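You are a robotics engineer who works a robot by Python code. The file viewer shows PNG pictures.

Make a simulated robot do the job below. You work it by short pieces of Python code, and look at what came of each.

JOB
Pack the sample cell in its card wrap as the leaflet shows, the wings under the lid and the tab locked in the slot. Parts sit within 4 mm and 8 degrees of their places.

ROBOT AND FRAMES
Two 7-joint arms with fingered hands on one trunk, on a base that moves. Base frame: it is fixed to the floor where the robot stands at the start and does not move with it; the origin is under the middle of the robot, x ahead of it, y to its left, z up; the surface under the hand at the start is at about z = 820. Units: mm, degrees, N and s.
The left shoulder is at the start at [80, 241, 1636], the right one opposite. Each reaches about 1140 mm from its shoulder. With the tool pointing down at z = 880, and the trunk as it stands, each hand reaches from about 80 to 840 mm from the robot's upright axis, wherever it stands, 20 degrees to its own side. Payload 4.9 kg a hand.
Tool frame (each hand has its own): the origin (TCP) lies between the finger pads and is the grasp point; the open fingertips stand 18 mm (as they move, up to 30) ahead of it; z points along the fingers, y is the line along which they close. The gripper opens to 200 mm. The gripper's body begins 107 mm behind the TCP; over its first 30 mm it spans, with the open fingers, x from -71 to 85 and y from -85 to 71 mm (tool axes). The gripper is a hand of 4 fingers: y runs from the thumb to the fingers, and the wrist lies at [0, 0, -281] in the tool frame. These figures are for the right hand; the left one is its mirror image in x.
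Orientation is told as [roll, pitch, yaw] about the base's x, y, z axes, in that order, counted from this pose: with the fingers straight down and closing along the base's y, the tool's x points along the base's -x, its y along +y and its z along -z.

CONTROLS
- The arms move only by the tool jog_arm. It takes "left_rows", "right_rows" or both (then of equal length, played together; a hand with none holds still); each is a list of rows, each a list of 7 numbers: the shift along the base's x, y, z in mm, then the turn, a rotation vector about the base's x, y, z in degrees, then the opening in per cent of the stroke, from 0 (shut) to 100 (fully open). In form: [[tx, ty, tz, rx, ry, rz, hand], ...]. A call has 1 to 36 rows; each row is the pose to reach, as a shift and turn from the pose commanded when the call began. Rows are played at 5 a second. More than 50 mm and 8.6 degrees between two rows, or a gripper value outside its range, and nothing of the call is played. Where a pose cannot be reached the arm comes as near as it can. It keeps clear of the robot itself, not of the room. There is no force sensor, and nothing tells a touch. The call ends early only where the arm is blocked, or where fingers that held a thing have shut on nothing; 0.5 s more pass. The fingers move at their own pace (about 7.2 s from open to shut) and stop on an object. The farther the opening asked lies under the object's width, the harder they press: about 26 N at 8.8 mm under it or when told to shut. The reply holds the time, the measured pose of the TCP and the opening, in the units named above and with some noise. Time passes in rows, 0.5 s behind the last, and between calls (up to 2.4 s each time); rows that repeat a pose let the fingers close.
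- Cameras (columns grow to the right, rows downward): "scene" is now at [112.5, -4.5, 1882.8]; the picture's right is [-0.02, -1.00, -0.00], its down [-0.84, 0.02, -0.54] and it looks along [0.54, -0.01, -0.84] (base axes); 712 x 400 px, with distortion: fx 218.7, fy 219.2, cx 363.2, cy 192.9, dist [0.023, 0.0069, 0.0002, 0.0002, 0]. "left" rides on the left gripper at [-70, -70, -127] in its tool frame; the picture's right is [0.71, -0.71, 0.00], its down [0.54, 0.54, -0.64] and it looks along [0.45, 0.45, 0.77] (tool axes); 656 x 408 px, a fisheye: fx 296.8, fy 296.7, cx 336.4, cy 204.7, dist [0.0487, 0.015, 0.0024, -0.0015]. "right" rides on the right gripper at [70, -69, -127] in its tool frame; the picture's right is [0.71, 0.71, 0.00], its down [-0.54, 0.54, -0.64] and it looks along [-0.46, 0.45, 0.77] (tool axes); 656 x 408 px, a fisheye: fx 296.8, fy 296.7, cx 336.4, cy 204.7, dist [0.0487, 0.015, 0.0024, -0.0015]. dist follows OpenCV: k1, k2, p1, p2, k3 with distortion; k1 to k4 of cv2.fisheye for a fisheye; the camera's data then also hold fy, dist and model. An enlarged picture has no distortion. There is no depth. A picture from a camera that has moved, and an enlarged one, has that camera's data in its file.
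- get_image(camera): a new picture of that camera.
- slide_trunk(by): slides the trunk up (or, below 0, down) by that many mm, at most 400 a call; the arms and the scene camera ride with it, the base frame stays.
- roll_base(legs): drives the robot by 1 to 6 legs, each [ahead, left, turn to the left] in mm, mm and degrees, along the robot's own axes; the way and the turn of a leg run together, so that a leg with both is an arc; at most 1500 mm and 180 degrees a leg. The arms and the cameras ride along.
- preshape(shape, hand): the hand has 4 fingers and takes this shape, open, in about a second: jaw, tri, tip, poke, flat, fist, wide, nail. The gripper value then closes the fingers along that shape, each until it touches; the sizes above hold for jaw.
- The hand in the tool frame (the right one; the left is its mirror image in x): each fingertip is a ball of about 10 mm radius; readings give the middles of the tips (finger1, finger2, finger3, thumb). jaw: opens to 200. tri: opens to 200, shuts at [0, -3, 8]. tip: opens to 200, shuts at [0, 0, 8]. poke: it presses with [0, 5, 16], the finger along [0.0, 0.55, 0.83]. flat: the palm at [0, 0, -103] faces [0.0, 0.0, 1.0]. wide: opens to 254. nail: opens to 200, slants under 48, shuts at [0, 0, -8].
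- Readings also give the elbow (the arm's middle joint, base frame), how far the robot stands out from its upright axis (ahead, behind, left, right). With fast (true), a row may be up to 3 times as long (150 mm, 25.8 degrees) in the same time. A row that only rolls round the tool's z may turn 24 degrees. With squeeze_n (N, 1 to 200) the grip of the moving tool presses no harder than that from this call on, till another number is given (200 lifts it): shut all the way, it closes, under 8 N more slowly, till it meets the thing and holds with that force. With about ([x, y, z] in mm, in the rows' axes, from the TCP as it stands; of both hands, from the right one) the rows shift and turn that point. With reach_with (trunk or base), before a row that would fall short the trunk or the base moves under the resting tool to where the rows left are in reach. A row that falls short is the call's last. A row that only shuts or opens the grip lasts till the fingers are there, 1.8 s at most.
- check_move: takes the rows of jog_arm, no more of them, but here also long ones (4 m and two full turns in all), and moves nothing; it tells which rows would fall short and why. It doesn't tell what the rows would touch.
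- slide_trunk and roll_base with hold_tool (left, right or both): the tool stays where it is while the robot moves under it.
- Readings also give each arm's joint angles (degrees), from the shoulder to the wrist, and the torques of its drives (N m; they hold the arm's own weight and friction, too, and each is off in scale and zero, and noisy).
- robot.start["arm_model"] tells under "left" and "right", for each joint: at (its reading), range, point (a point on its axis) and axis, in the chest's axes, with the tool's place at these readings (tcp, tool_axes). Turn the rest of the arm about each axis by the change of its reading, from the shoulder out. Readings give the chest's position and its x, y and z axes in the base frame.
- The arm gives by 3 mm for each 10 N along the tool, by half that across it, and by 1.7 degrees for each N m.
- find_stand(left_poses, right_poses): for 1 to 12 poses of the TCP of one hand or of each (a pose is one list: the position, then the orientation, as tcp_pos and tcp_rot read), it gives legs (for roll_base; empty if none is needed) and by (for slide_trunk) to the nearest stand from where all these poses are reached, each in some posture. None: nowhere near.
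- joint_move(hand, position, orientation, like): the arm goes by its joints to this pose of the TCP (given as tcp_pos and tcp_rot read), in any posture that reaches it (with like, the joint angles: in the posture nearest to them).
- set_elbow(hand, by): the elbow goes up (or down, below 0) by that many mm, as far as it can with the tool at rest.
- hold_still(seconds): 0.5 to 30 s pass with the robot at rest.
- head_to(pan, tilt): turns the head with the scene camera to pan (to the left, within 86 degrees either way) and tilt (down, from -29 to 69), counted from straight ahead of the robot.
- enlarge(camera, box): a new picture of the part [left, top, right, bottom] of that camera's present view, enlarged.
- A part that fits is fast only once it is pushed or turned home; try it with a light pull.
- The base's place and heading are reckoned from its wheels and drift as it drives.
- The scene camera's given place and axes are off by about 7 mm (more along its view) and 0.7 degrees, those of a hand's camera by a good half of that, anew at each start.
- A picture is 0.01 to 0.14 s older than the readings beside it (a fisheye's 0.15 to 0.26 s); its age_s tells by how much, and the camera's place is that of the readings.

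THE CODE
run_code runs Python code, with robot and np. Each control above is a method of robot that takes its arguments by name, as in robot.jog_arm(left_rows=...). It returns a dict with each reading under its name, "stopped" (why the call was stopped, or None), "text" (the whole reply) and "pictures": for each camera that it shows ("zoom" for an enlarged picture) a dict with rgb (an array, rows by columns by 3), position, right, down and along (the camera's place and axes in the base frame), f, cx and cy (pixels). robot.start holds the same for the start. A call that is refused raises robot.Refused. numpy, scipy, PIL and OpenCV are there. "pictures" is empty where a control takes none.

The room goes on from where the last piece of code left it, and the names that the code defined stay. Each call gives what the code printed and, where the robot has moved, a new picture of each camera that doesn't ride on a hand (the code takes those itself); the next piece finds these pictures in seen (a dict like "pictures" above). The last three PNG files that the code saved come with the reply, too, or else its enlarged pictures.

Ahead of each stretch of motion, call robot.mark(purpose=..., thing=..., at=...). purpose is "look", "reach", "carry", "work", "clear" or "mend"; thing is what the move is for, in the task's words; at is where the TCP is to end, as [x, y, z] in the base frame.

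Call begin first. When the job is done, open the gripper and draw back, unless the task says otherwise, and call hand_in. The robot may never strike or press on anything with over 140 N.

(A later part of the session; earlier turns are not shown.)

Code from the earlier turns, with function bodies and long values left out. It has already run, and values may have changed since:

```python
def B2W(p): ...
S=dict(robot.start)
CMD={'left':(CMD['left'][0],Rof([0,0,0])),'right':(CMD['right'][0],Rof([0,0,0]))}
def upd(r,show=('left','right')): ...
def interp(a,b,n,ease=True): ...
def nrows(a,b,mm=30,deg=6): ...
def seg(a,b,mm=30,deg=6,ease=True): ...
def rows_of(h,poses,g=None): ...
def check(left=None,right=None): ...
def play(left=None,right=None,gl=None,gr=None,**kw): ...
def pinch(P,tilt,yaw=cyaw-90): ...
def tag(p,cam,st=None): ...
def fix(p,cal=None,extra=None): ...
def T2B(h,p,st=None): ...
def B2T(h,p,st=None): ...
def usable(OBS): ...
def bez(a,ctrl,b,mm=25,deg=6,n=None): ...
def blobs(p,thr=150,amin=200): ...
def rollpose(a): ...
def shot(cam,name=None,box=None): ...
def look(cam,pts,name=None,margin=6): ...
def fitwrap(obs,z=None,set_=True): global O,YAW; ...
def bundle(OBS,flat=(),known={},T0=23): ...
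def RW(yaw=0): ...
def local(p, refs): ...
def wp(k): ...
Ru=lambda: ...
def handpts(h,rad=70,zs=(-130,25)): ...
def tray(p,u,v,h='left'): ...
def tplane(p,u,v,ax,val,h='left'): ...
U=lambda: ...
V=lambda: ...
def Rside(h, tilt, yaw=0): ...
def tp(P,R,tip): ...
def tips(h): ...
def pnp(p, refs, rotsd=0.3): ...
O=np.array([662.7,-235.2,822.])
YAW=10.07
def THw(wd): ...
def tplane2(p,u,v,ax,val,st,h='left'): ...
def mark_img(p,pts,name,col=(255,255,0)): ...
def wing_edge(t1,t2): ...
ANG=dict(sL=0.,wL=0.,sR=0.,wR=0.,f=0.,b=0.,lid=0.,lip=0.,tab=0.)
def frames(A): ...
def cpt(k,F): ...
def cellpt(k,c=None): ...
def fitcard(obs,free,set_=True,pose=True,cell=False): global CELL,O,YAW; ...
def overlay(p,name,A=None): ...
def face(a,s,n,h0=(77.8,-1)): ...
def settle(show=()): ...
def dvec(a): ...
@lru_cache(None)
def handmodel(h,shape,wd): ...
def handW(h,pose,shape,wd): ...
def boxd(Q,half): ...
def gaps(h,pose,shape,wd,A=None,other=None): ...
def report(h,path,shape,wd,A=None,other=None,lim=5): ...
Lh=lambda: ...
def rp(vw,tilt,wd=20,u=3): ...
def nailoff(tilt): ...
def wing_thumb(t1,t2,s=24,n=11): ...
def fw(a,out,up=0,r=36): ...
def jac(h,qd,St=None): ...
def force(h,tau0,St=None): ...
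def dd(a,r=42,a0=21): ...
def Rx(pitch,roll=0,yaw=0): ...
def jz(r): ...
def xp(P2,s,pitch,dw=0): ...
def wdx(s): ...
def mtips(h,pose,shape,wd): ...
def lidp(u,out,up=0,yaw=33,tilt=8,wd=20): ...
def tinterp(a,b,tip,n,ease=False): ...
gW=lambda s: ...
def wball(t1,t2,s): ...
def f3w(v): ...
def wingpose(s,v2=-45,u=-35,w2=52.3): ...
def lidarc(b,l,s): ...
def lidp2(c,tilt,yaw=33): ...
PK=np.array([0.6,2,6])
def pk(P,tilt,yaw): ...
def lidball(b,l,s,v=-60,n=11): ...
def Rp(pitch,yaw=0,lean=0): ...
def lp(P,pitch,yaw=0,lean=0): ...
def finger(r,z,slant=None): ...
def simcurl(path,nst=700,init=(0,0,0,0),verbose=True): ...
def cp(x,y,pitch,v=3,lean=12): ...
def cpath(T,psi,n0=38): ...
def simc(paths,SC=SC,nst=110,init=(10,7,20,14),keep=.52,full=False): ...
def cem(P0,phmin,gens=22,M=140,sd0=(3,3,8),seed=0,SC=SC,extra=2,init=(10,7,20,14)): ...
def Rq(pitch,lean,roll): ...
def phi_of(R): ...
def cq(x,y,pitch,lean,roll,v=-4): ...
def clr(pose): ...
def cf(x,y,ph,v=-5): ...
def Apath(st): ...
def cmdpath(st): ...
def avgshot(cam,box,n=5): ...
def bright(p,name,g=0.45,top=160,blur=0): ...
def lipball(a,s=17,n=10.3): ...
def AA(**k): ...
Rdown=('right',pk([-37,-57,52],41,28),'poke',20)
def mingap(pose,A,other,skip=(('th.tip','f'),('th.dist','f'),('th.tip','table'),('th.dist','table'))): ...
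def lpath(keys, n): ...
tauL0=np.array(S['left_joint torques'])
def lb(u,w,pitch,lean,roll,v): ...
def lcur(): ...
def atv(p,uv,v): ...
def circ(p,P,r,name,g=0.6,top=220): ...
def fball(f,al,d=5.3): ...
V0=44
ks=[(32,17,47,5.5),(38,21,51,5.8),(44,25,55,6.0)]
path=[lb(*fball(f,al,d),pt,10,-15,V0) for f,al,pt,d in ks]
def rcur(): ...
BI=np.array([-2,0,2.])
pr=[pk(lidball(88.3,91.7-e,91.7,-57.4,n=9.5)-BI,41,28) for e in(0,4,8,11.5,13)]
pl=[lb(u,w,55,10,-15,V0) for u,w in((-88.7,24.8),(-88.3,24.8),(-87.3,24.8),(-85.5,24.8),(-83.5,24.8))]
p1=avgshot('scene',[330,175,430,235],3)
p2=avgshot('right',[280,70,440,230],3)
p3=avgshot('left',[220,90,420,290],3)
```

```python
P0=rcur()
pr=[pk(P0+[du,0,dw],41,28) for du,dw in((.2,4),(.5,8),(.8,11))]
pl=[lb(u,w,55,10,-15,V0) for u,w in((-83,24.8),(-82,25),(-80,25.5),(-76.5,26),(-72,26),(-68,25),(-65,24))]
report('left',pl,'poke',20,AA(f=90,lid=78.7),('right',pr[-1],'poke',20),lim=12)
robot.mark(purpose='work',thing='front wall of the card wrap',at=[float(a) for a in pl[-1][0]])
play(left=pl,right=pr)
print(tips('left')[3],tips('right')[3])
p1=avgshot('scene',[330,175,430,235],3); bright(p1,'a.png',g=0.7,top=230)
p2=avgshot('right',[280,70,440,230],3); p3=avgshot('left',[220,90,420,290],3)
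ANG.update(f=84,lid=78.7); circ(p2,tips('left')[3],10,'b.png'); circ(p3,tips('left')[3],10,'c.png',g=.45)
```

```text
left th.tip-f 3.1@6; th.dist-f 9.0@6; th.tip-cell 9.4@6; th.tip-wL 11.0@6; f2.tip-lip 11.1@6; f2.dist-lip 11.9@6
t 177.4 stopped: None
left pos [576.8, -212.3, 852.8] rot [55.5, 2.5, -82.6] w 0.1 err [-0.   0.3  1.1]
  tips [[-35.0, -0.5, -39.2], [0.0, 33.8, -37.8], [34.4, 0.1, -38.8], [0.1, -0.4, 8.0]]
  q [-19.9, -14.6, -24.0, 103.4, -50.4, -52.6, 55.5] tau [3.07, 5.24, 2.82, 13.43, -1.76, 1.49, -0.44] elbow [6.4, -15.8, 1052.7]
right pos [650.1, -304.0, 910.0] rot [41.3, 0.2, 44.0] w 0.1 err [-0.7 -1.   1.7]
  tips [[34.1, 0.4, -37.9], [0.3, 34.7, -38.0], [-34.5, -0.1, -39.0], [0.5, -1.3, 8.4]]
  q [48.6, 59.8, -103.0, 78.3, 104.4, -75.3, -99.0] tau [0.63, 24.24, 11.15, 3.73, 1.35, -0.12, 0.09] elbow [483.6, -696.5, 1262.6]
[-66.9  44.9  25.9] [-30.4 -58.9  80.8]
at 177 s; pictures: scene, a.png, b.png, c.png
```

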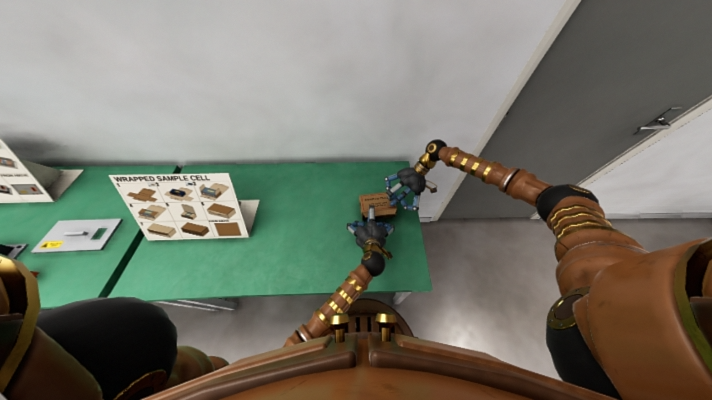

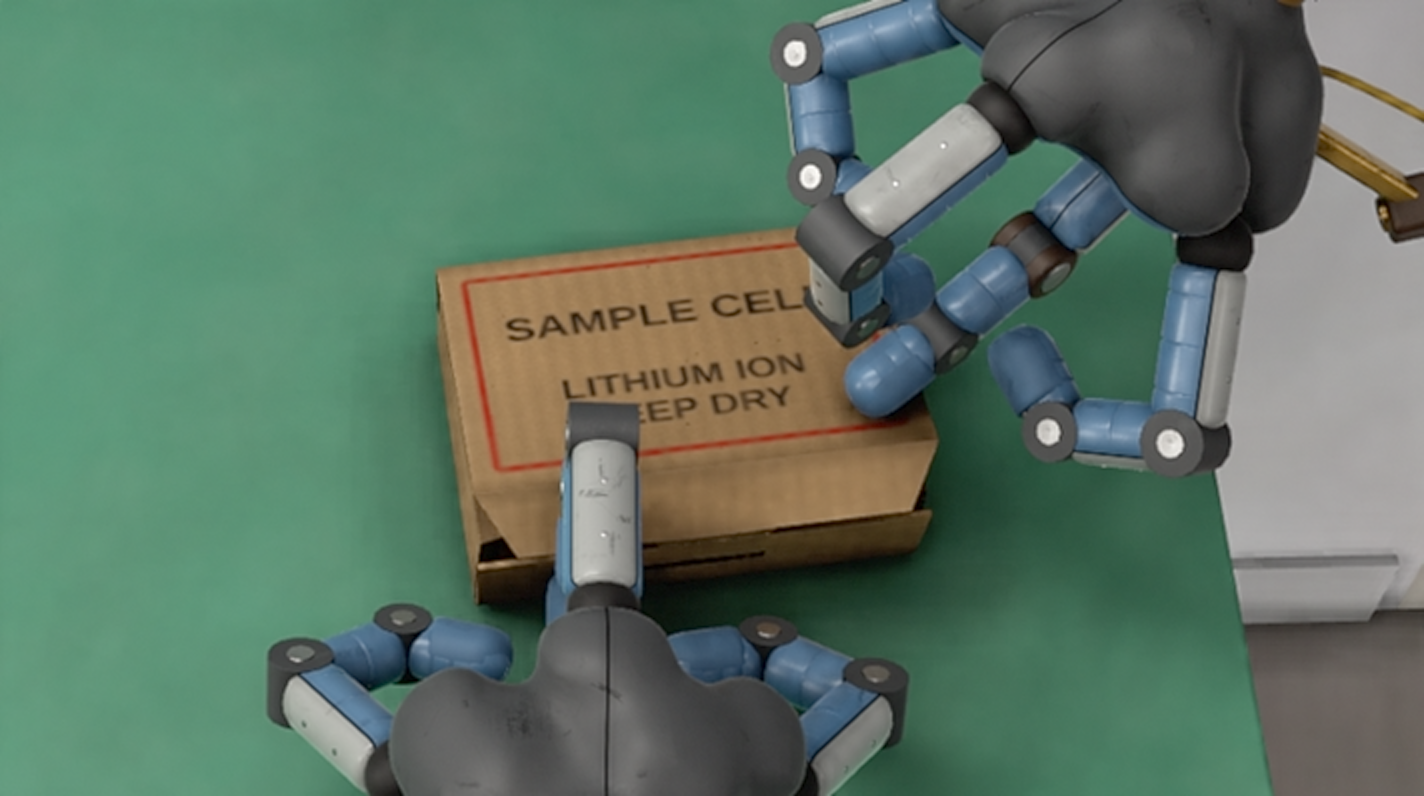

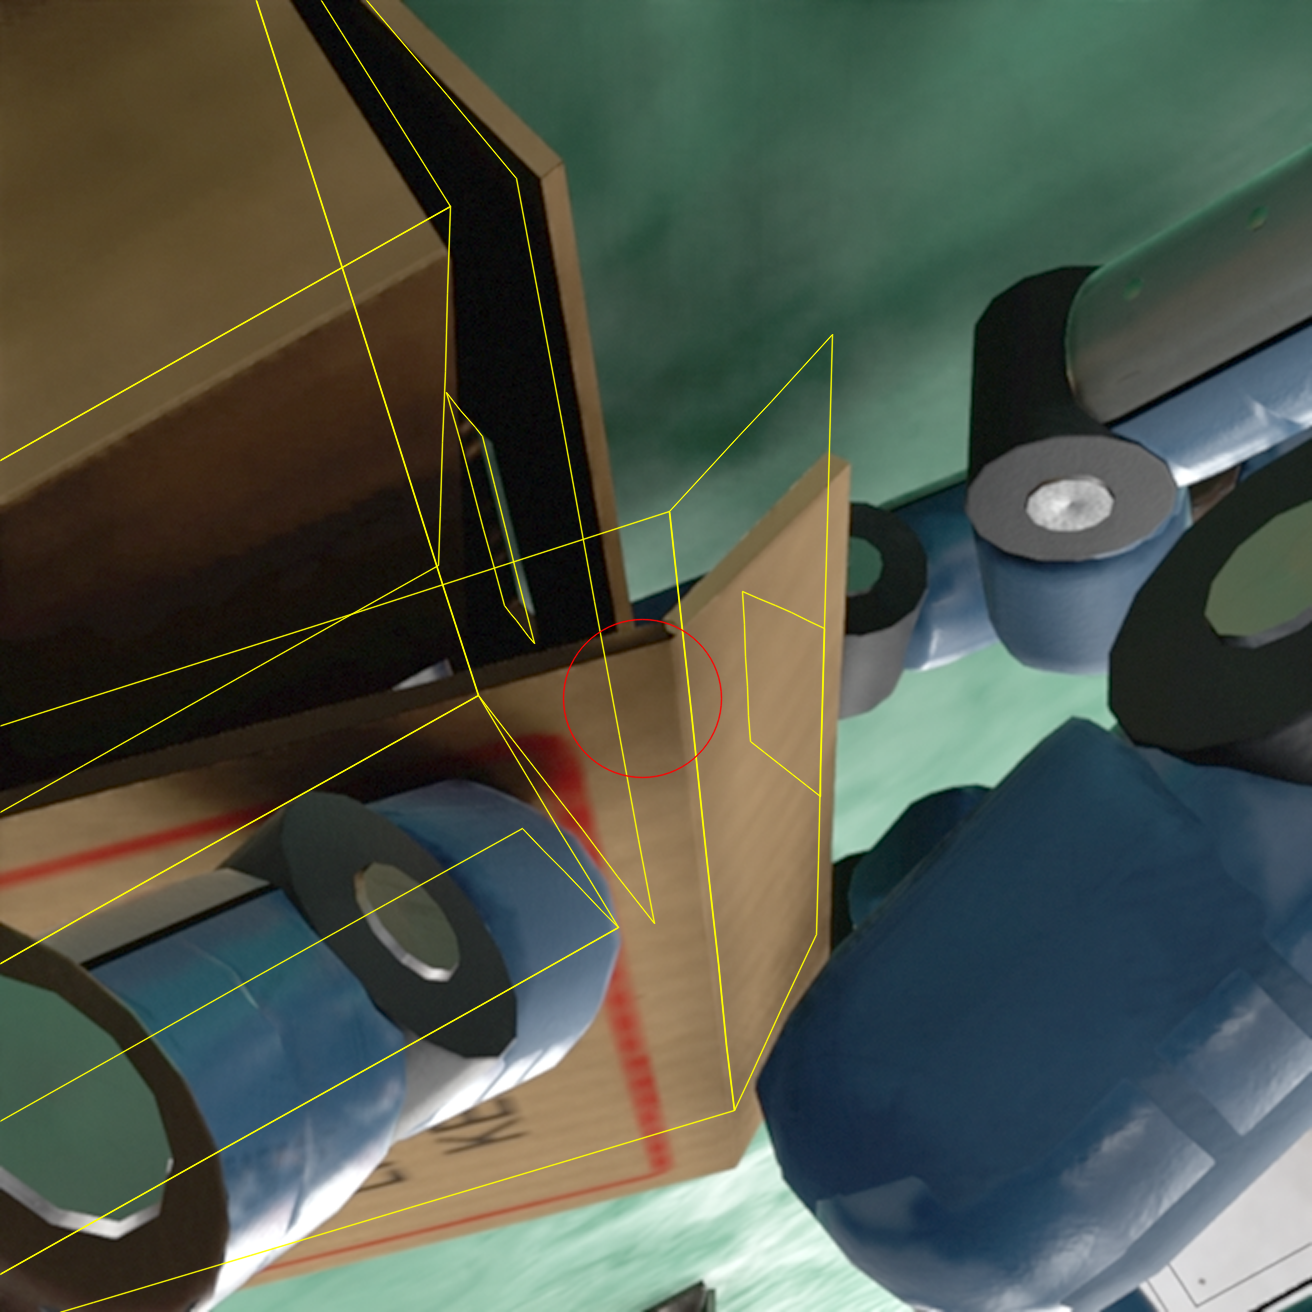

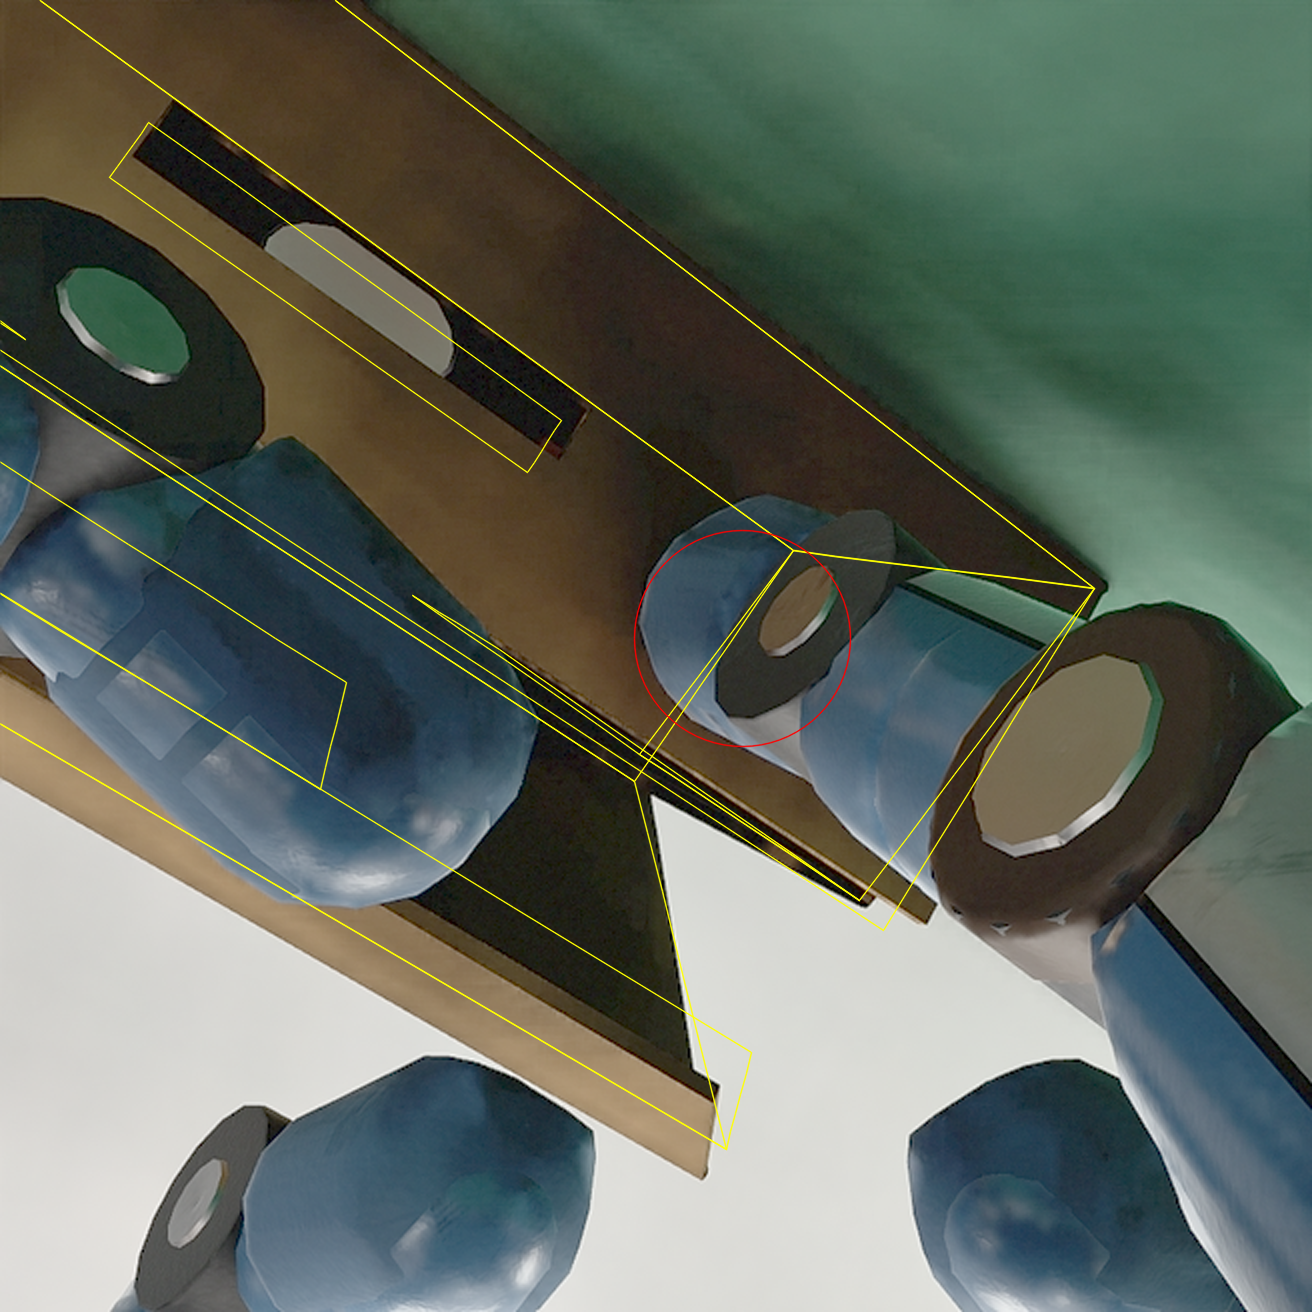

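```python
obs=[('lidL-',p1,(475,493)),('lidR-',p1,(937,438)),('lipR-',p1,(912,508)),('lipL-',p1,(517,556)),('fR.',p1,(931,512)),('fL.',p1,(478,566)),('backL-',p1,(437,270)),('bFL-',p1,(476,604)),('bFR-',p1,(916,550)),
('lidR.',p2,(670,626)),('lipR.',p2,(840,459)),('lidL-',p2,(735,1166)),('fR.',p2,(552,171)),('sRf-',p2,(447,250)),
('lipL-',p3,(714,1104)),('lidL-',p3,(705,1178)),('fL-',p3,(928,923)),('bFL-',p3,(1106,582)),('slot1-',p3,(132,154)),('slot2-',p3,(171,98)),('slot3-',p3,(594,405)),('slot4-',p3,(561,461))]
fitcard(obs,['f','b','lid','lip','sR'],set_=True)
F=frames(ANG)
for k in('fL.','lidL.','lipL.','tabL.','slot3-','slot4-'): print(k,cpt(k,F))
print(O,YAW,tips('left')[3],tips('right')[3],lcur(),rcur())
```

```text
pose d [1.1 0.2 0.2] cell [ 3.6  0.2 -0.3] {'f': (78.5, 0.5), 'b': (86.5, 0.4), 'lid': (77.5, 0.4), 'lip': (43.9, 0.8), 'sR': (95.6, 1.0)} cam shifts {('scene', 177.4): array([ 0.1, -0.5, -0.1]), ('right', 177.4): array([-0.4,  2.6, -0.1]), ('left', 177.4): array([-0.5,  1. , -1.8])} worst bFL- 4.4
fL. [-61.7  77.1  40.7]
lidL. [-51.   77.5  74.8]
lipL. [-71.2  65.6  64.1]
tabL. [-68.   17.2  55.5]
slot3- [-58.   21.7  17.4]
slot4- [-59.2  21.7  23.3]
[ 660.7 -235.6  822. ] 16.076684137705378 [-67.8  45.   25.9] [-31.7 -59.   80.8] (np.float64(-65.95105862690664), np.float64(24.000000000000046), np.float64(44.01557725374403)) [-31.2 -57.5  83.1]
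at 177 s; pictures: none, as the robot has not moved
```

```python
P0=rcur(); P1=np.array([-37.5,-57.5,56.])
fr=[0,.05,.2,.42,.64,.83,.95,1]
pr=[pk(P0+(P1-P0)*[min(1,t*(1.5-.5*t)),t,t],41,28) for t in fr]
pl=[lb(u,w,55,10,-15,V0) for u,w in((-63.5,23),(-62,21.5),(-61.7,19.5),(-61.7,17.5),(-61.7,15),(-61.7,13),(-61.7,12),(-61.7,12))]
report('left',pl,'poke',20,[AA(f=88,b=86.5+3*t,lid=77.5+12*t) for t in fr],[('right',p,'poke',20) for p in pr],lim=15)
robot.mark(purpose='work',thing='lid of the card wrap',at=[float(a) for a in pr[-1][0]])
play(left=pl,right=pr)
print(tips('left')[3],tips('right')[3])
p1=avgshot('scene',[330,175,430,235],3); bright(p1,'a.png',g=0.7,top=230)
p2=avgshot('right',[280,70,440,230],3); p3=avgshot('left',[220,110,420,310],3)
ANG.update(f=86,b=89,lid=90); circ(p2,tips('left')[3],10,'b.png'); circ(p3,tips('left')[3],10,'c.png',g=.45)
```

```text
left th.tip-f -1.1@2; th.dist-lip 3.6@7; f2.tip-lip 3.8@1; f2.dist-lip 4.8@1; th.dist-f 4.8@2; th.tip-cell 6.1@7; th.tip-lip 7.0@7; th.dist-table 7.5@6; th.mid-table 7.6@7; th.tip-table 7.9@6; f2.dist-lid 9.8@1; th.tip-wL 10.0@1; th.prox-table 11.3@6; th.dist-cell 12.0@7; f3.tip-lip 12.7@4; th.mid-lip 13.3@7; f3.dist-lip 13.6@5; cam-table 13.6@6; f2.mid-lip 14.3@1; f2.mid-lid 14.6@1; th.dist-wL 14.7@1
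t 179.4 stopped: None
left pos [579.6, -210.9, 837.9] rot [55.2, 2.4, -82.7] w 0.1 err [-1.3  0.5 -1.8]
  tips [[-35.0, -0.5, -39.2], [0.0, 33.8, -37.8], [34.4, 0.1, -38.8], [-0.7, -1.0, 9.6]]
  q [-19.7, -14.2, -23.8, 101.3, -51.0, -51.1, 56.8] tau [2.63, 5.57, 3.84, 15.08, -1.85, 1.47, -0.45] elbow [7.5, -20.0, 1056.3]
right pos [644.2, -306.0, 883.8] rot [41.3, 0.1, 44.1] w 0.1 err [-0.6 -1.3  2.6]
  tips [[34.1, 0.4, -37.9], [0.3, 34.7, -38.0], [-34.5, -0.1, -39.0], [0.1, 2.2, 6.2]]
  q [48.6, 57.6, -103.5, 76.1, 103.1, -74.8, -100.9] tau [1.48, 23.14, 10.27, 3.35, 0.73, 0.19, 0.0] elbow [481.4, -688.2, 1247.5]
[-63.9  44.6   9.6] [-38.1 -58.1  58.6]
at 180 s; pictures: scene, a.png, b.png, c.png
```

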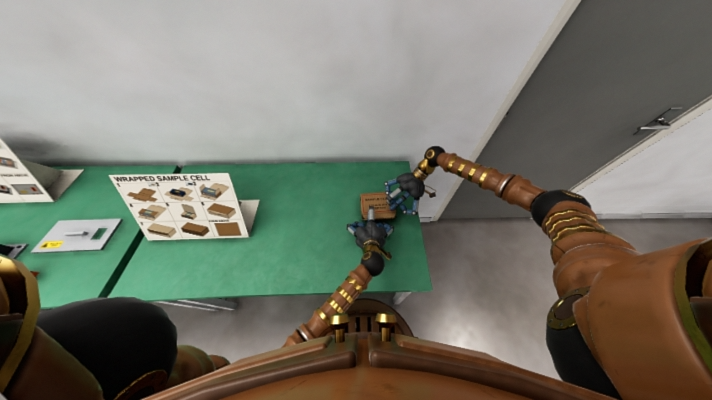

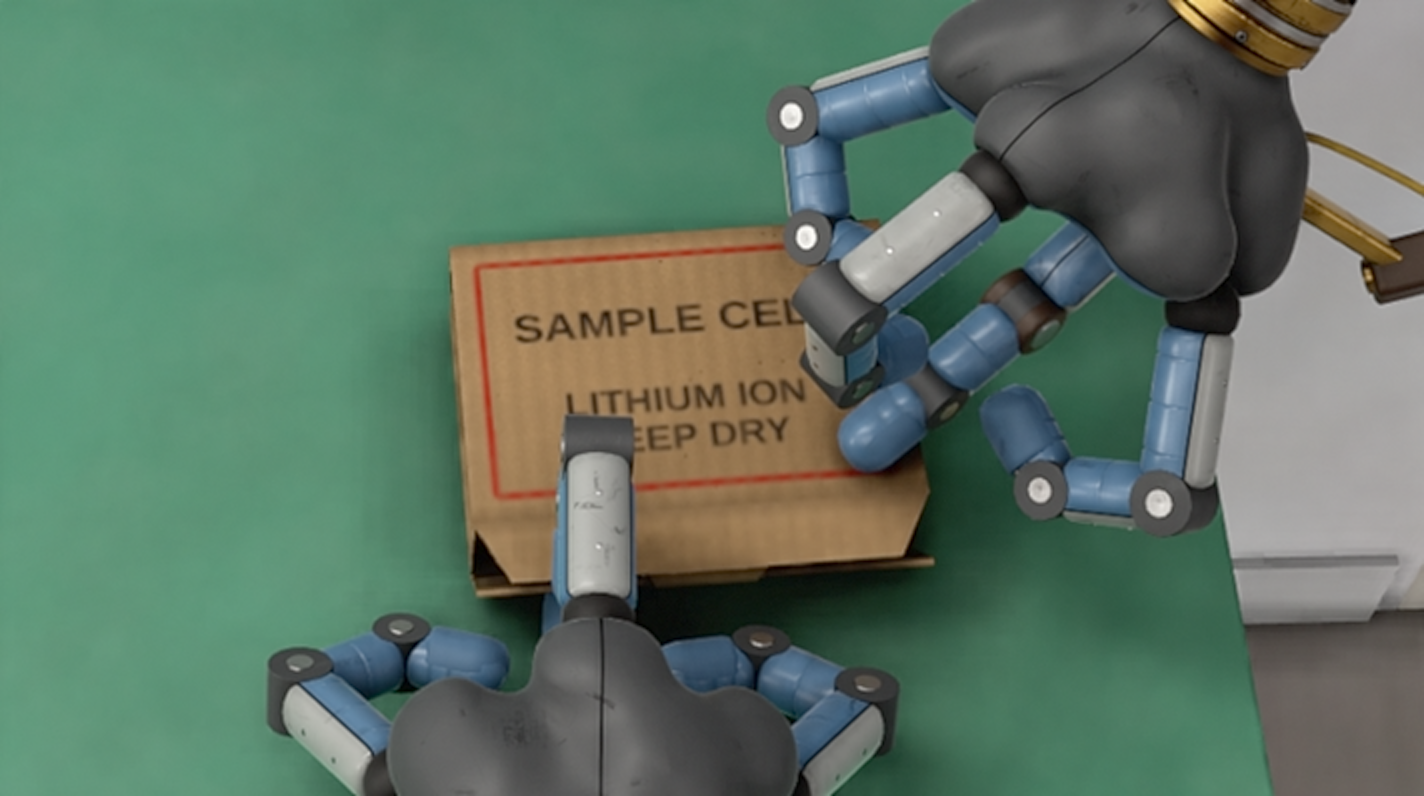

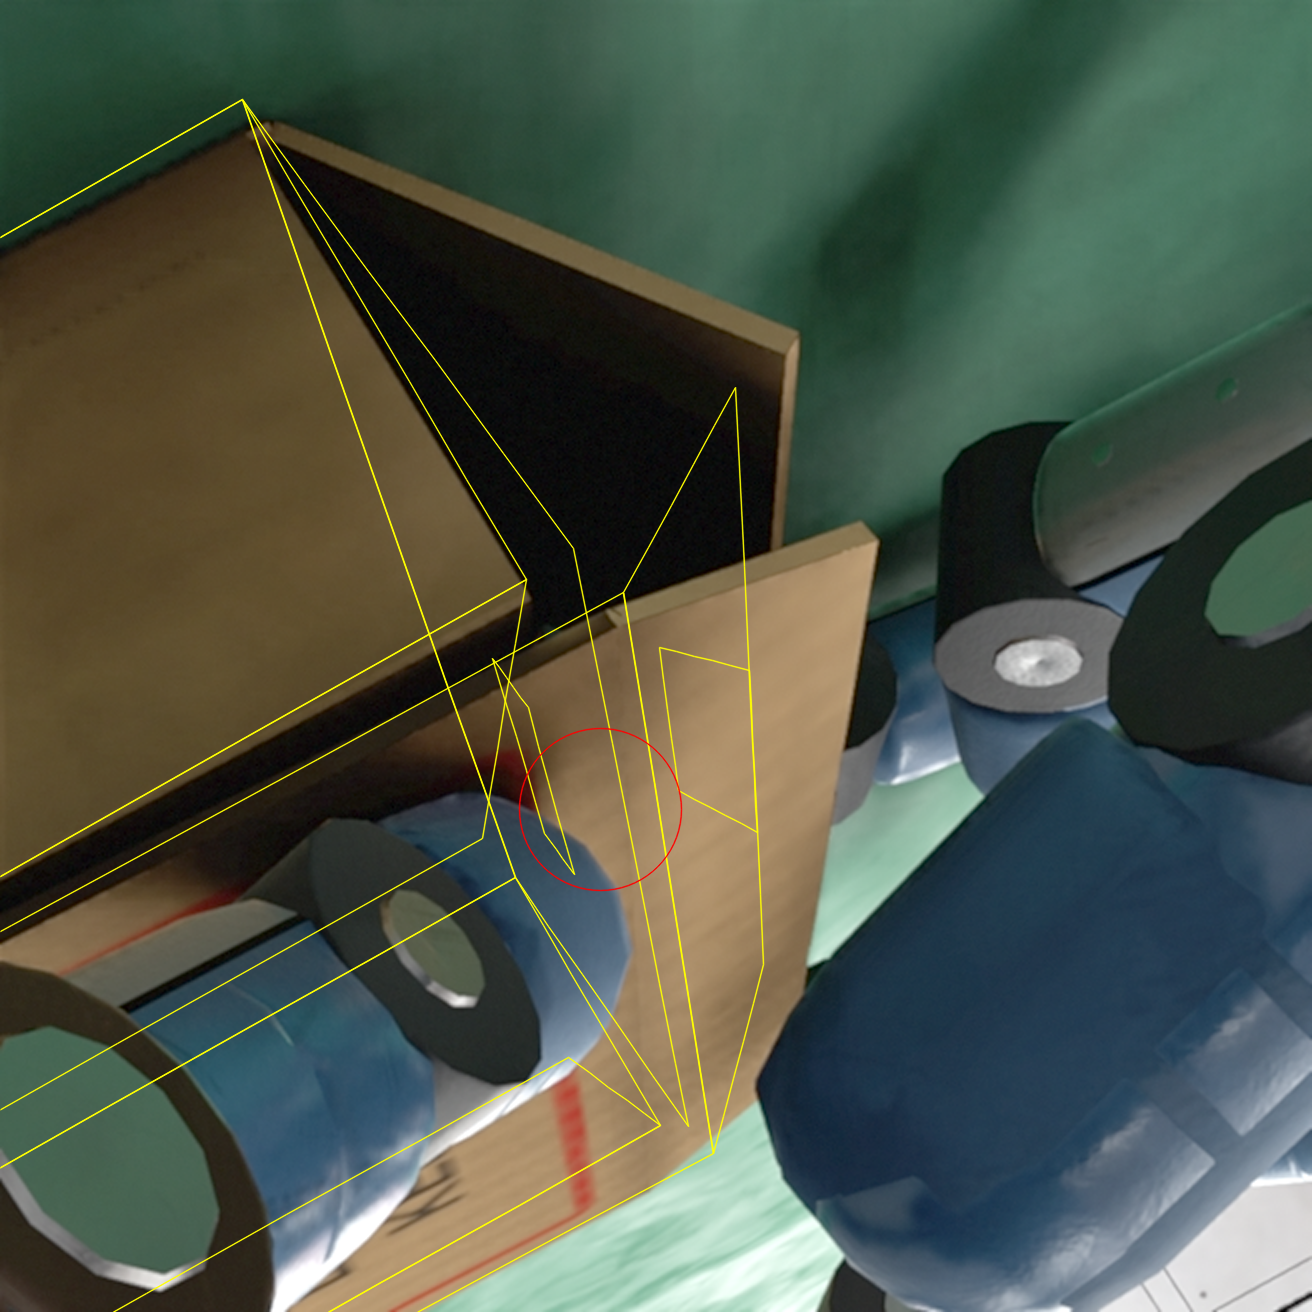

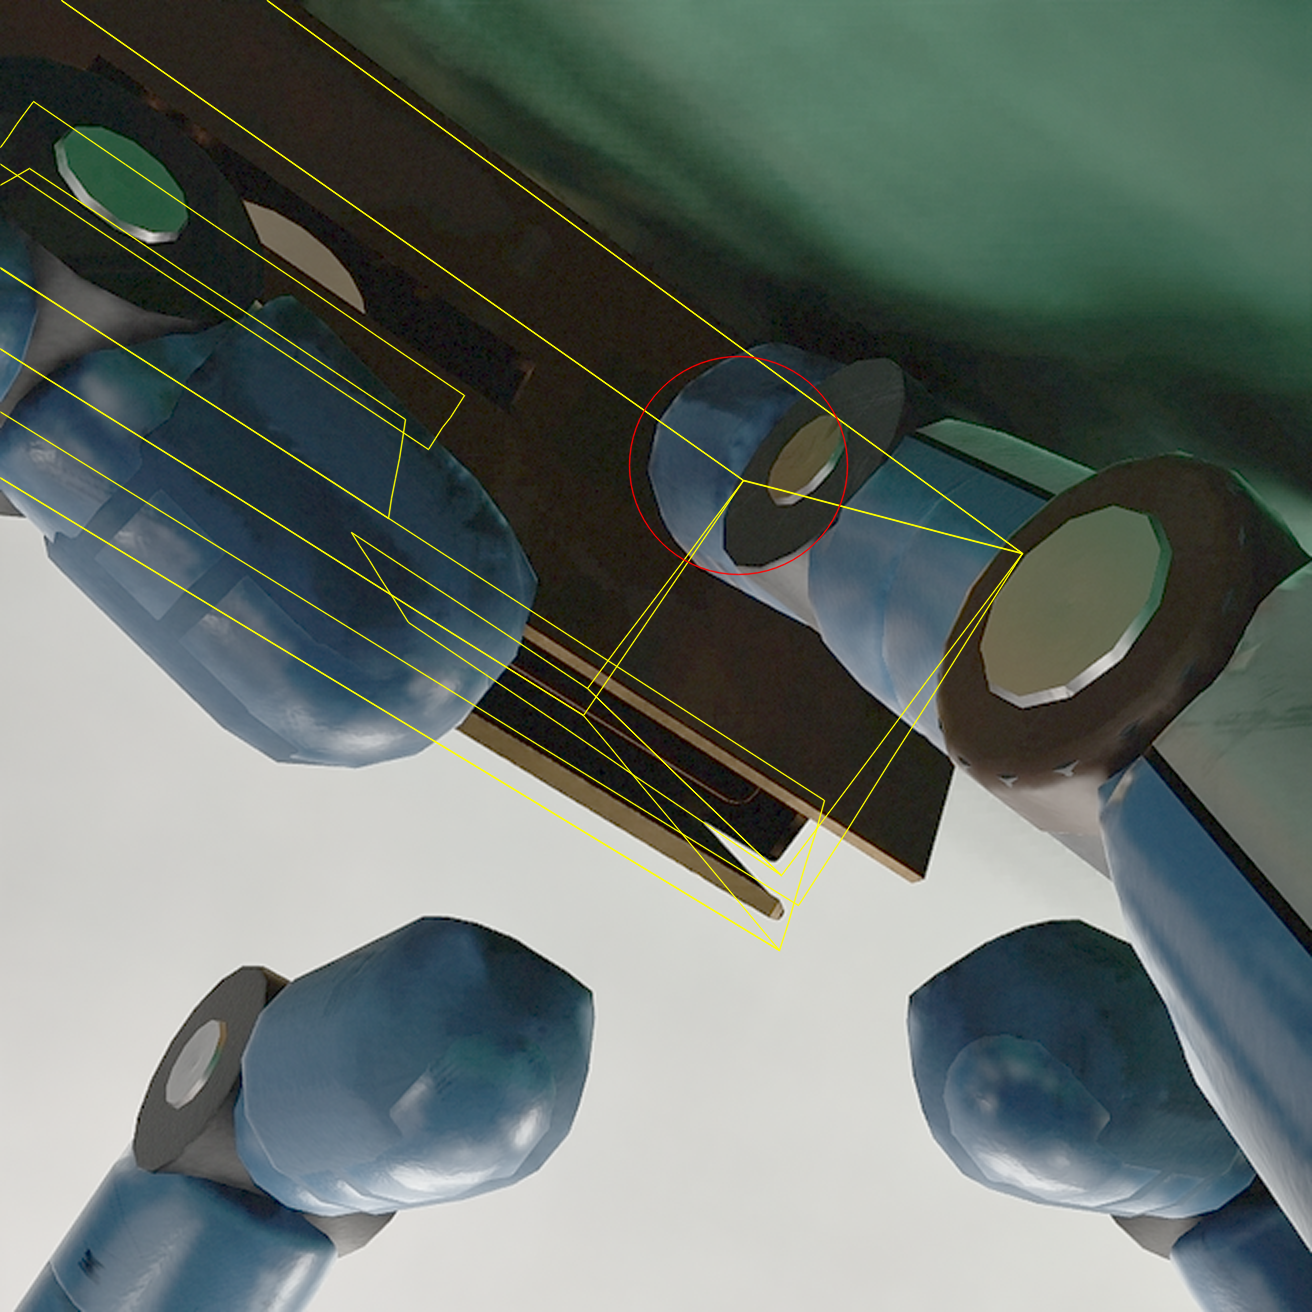

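```python
obs=[('lidL-',p1,(473,518)),('lidR-',p1,(928,489)),('lipR-',p1,(904,555)),('lipL-',p1,(512,582)),('fR.',p1,(934,562)),('fL.',p1,(477,593)),('backL-',p1,(450,248)),('backR-',p1,(877,220)),('tabR-',p1,(757,580)),
('lidR.',p2,(614,617)),('lipR.',p2,(870,531)),('fR.',p2,(792,342)),('sRf-',p2,(530,598)),('bFR.',p2,(263,130)),
('lidL-',p3,(779,918)),('fL-',p3,(926,872)),('slot2-',p3,(99,55)),('slot3-',p3,(540,365)),('slot4-',p3,(514,406))]
fitcard(obs,['f','b','lid','lip','sR','tab'],set_=True)
F=frames(ANG)
for k in('fL.','lidL.','lipL.','tabL.','slot3-','slot4-'): print(k,cpt(k,F))
print(O,YAW,tips('left')[3],tips('right')[3],lcur(),rcur())
p=avgshot('scene',[355,200,405,228],6); bright(p,'a.png',g=0.6,top=220)
p=avgshot('left',[130,80,330,280],3); bright(p,'c.png',g=0.45,top=220)
p=avgshot('right',[150,70,450,370],3); bright(p,'b.png',g=0.6,top=220)
```

```text
pose d [ 4.6 -2.3 -3.3] cell [ 3.6  0.2 -0.3] {'f': (56.4, 0.5), 'b': (87.1, 0.4), 'lid': (91.8, 0.4), 'lip': (7.3, 1.1), 'sR': (97.4, 1.4), 'tab': (88.2, 4.4)} cam shifts {('scene', 179.4): array([ 0.1, -0.7, -0.2]), ('right', 179.4): array([-0.7,  3.1, -0.8]), ('left', 179.4): array([-0.1,  1.8, -2.4])} worst backL- 2.1
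fL. [-76.8  77.1  34.5]
lidL. [-55.8  77.5  46.2]
lipL. [-78.5  65.6  43.7]
tabL. [-77.8  17.2  34.5]
slot3- [-64.5  21.7  14.3]
slot4- [-67.9  21.7  19.3]
[ 665.7 -236.6  822. ] 12.774688341318251 [-71.1  43.    9.6] [-39.4 -58.1  58.6] (np.float64(-68.82093008112467), np.float64(12.000000000000046), np.float64(42.36465243729271)) [-38.8 -57.5  56. ]
at 180 s; pictures: a.png, c.png, b.png
```

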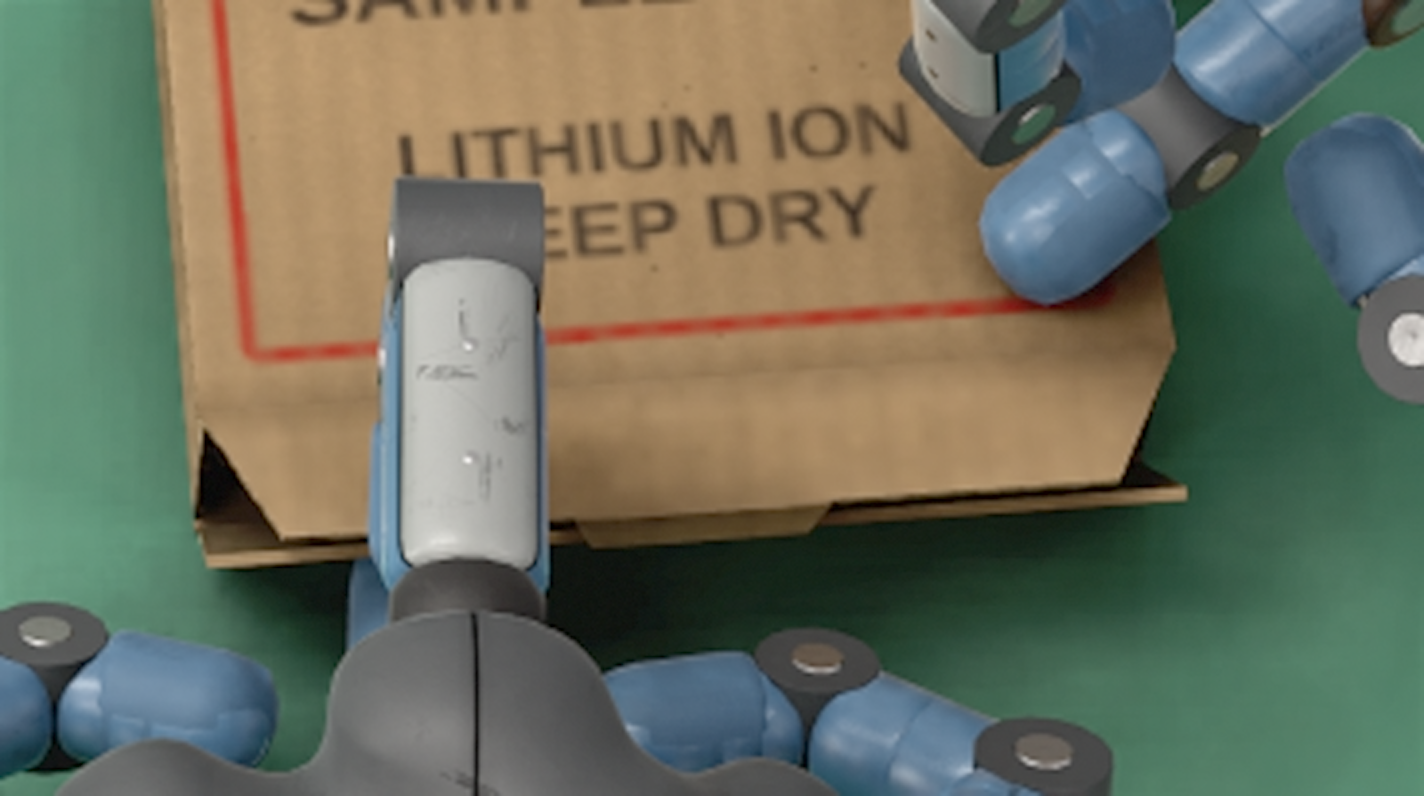

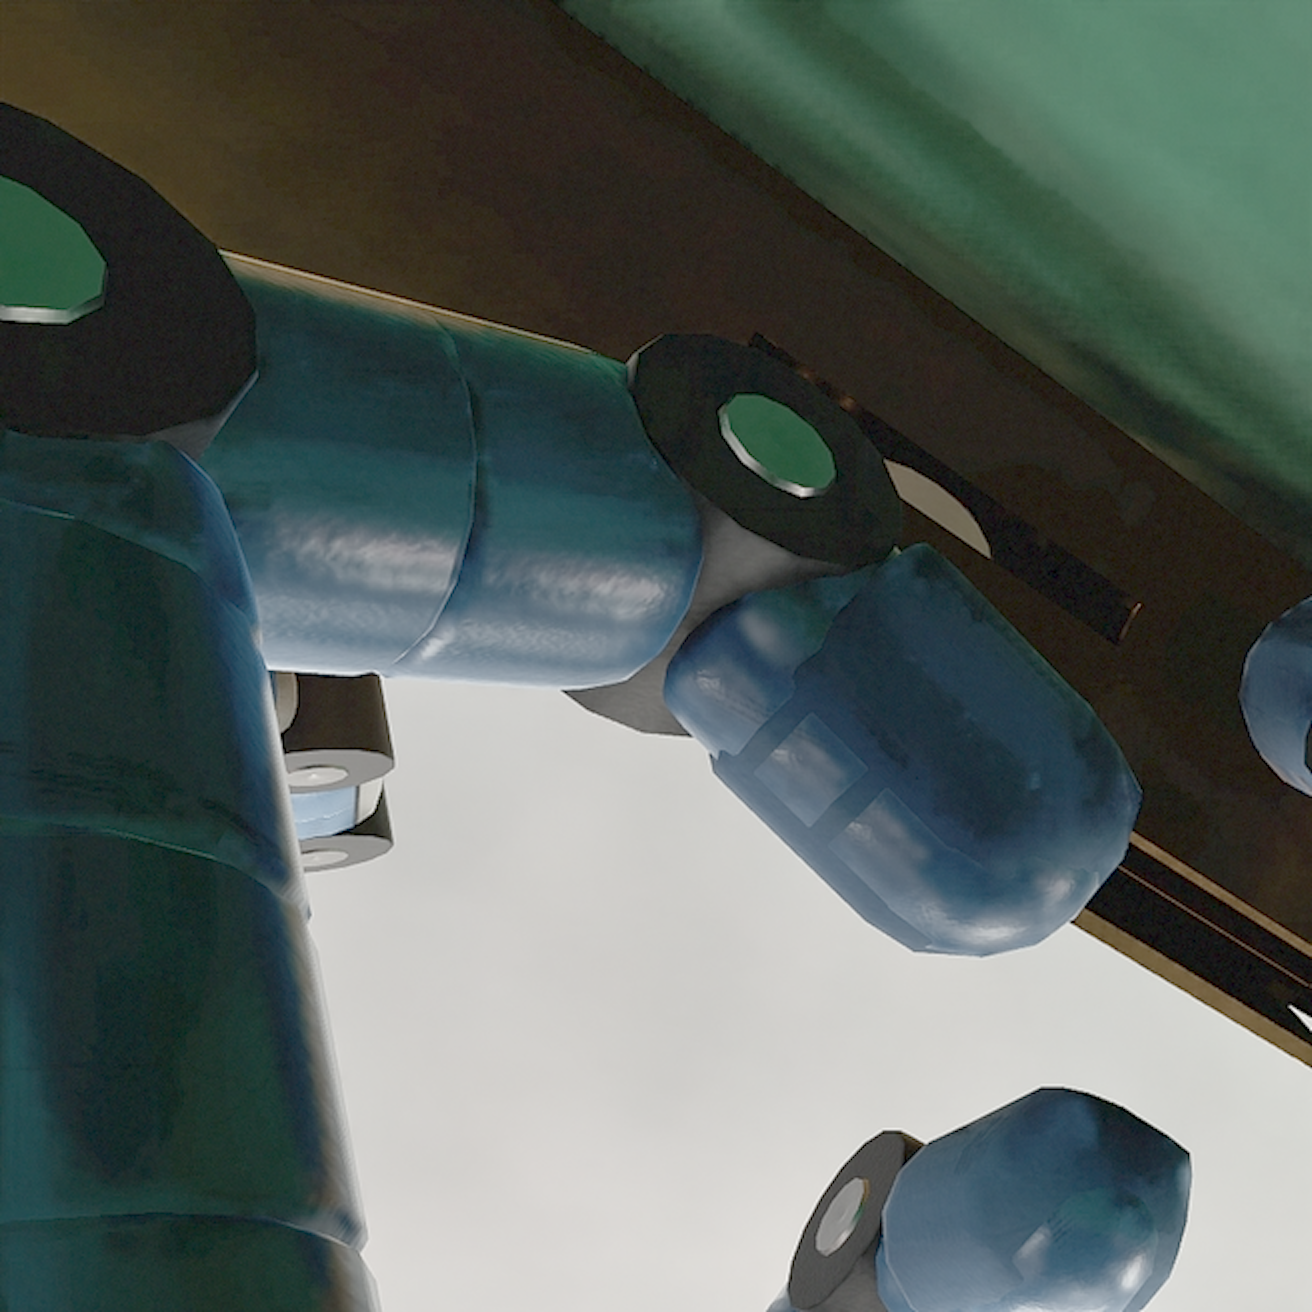

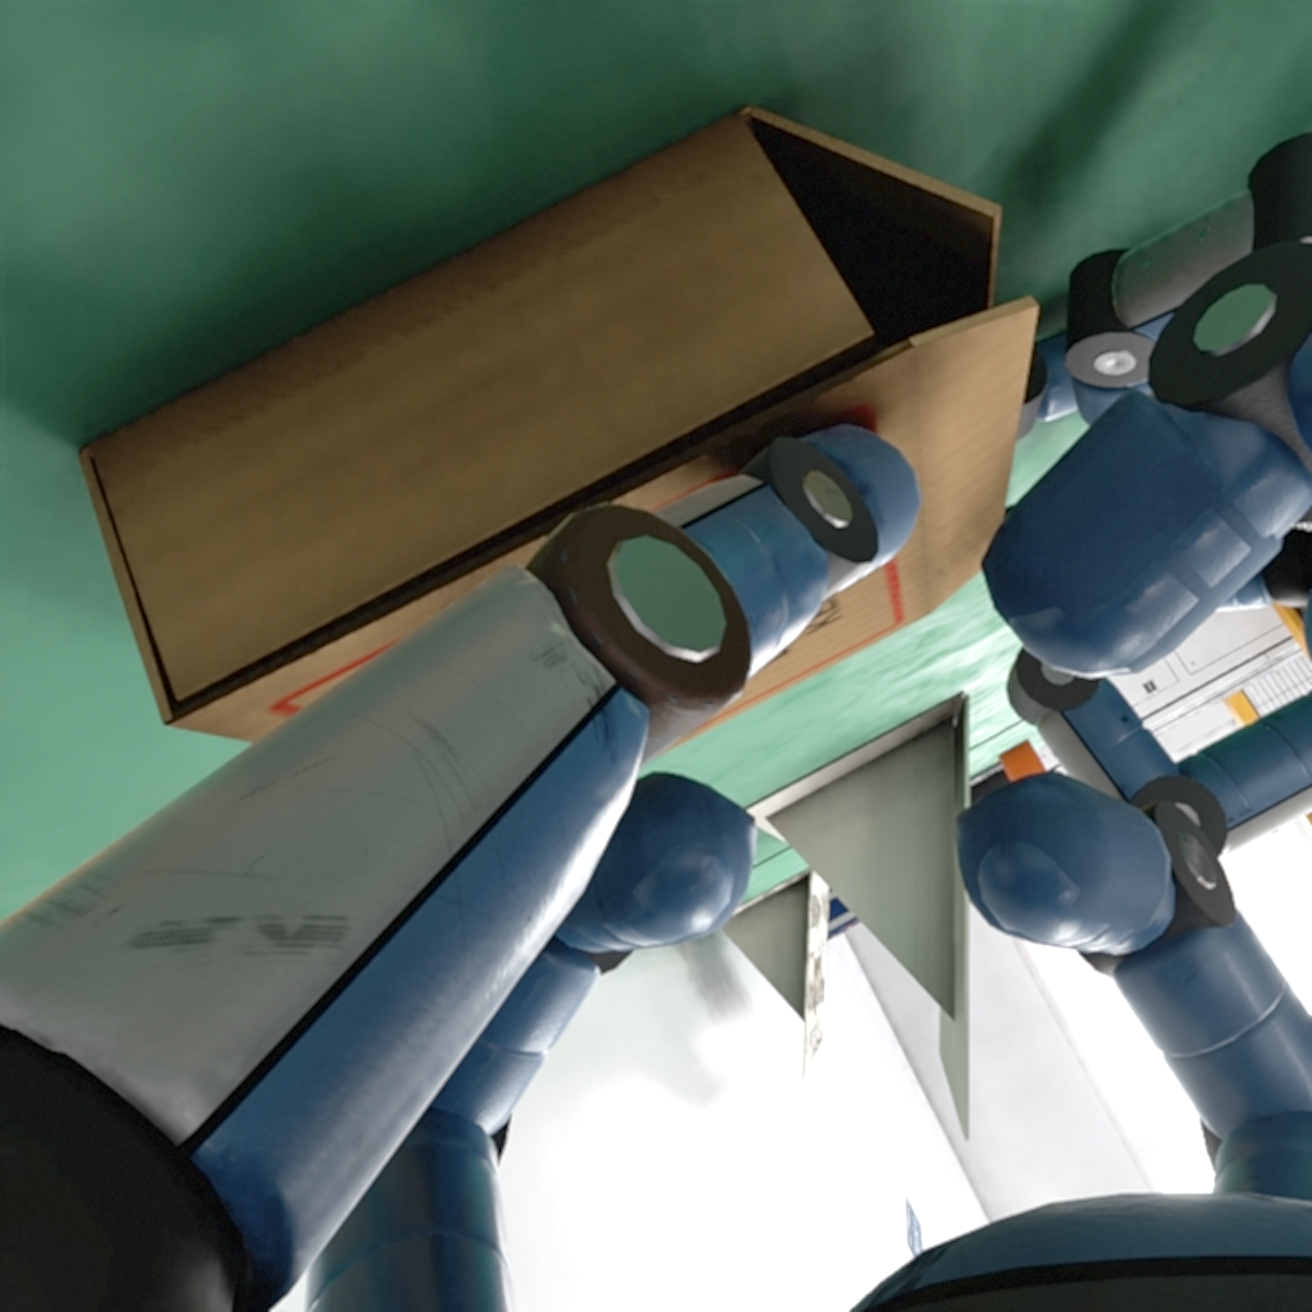

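```python
def wball(f,r,n=8.9): f=np.radians(f); return -53.2-r*np.cos(f)-n*np.sin(f), -1+r*np.sin(f)-n*np.cos(f)
RR=CMD['right'][1]
def rk(P): return tp(P,RR,PK)
P0=rcur(); P1=np.array([-35.5,-57.5,79.])
pr=[rk(P0+(P1-P0)*[t*t,t,t]) for t in(.2,.5,.8,1)]
K=[(-69.5,12.5,42),(-73,15,40),(-77,19.5,38),(-79,23,36)]+[(*(np.array(wball(f,33))+[1.5,0]),35) for f in(63,71,79,86,90)]
pl=[lb(u,w,55,10,-15,v) for u,w,v in K]; print(np.round(K,1))
report('left',pl,'poke',20,[AA(f=f,b=88,lid=l,lip=30,tab=82) for f,l in zip((56,56,56,56,63,71,79,86,90),(89,85,81,79,79,79,79,79,79))],('right',pr[-1],'poke',20),lim=12)
robot.mark(purpose='mend',thing='front wall of the card wrap',at=[float(a) for a in pl[-1][0]])
play(left=pl,right=pr)
print(tips('left')[3],tips('right')[3])
p1=avgshot('scene',[330,175,430,235],3); bright(p1,'a.png',g=0.7,top=230)
p2=avgshot('right',[280,50,440,210],3); p3=avgshot('left',[220,70,420,270],3)
ANG.update(f=89,b=88,lid=80,lip=30,tab=82); circ(p2,tips('left')[3],10,'b.png'); circ(p3,tips('left')[3],10,'c.png',g=.45)
```

```text
[[-69.5  12.5  42. ]
 [-73.   15.   40. ]
 [-77.   19.5  38. ]
 [-79.   23.   36. ]
 [-74.6  24.4  35. ]
 [-70.9  27.3  35. ]
 [-66.7  29.7  35. ]
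 [-62.9  31.3  35. ]
 [-60.6  32.   35. ]]
left th.tip-f -5.4@0; th.dist-f -0.6@0; th.tip-wL 4.0@8; th.tip-cell 5.0@8; f3.dist-lip 7.5@8; th.dist-table 8.0@0; th.mid-table 8.1@0; th.tip-table 8.4@0; f3.tip-lip 8.9@8; th.dist-wL 9.9@8; th.dist-cell 10.9@8; f2.tip-lip 11.2@6; f2.dist-lip 11.6@4; th.prox-table 11.8@0; th.dist-lip 11.8@0
t 182.7 stopped: None
left pos [590.4, -215.2, 860.2] rot [55.1, 2.5, -85.4] w 0.1 err [-0.1  1.2  0.5]
  tips [[-35.0, -0.5, -39.2], [0.0, 33.8, -37.8], [34.4, 0.1, -38.8], [-0.5, 0.5, 8.4]]
  q [-20.0, -13.8, -22.7, 104.1, -46.4, -51.0, 50.2] tau [2.96, 6.08, 3.02, 15.5, -2.01, 2.36, -0.44] elbow [10.5, -15.8, 1054.2]
right pos [648.1, -303.4, 906.2] rot [41.3, 0.1, 44.1] w 0.1 err [0.1 0.6 2. ]
  tips [[34.1, 0.4, -37.9], [0.3, 34.7, -38.0], [-34.5, -0.1, -39.0], [0.1, 0.8, 7.3]]
  q [48.8, 59.3, -103.0, 78.3, 104.0, -75.3, -99.1] tau [0.81, 23.94, 11.12, 3.47, 1.33, -0.03, 0.07] elbow [482.9, -696.4, 1259.0]
[-61.7  36.2  33.8] [-34.9 -56.7  79.2]
at 183 s; pictures: scene, a.png, b.png, c.png
```

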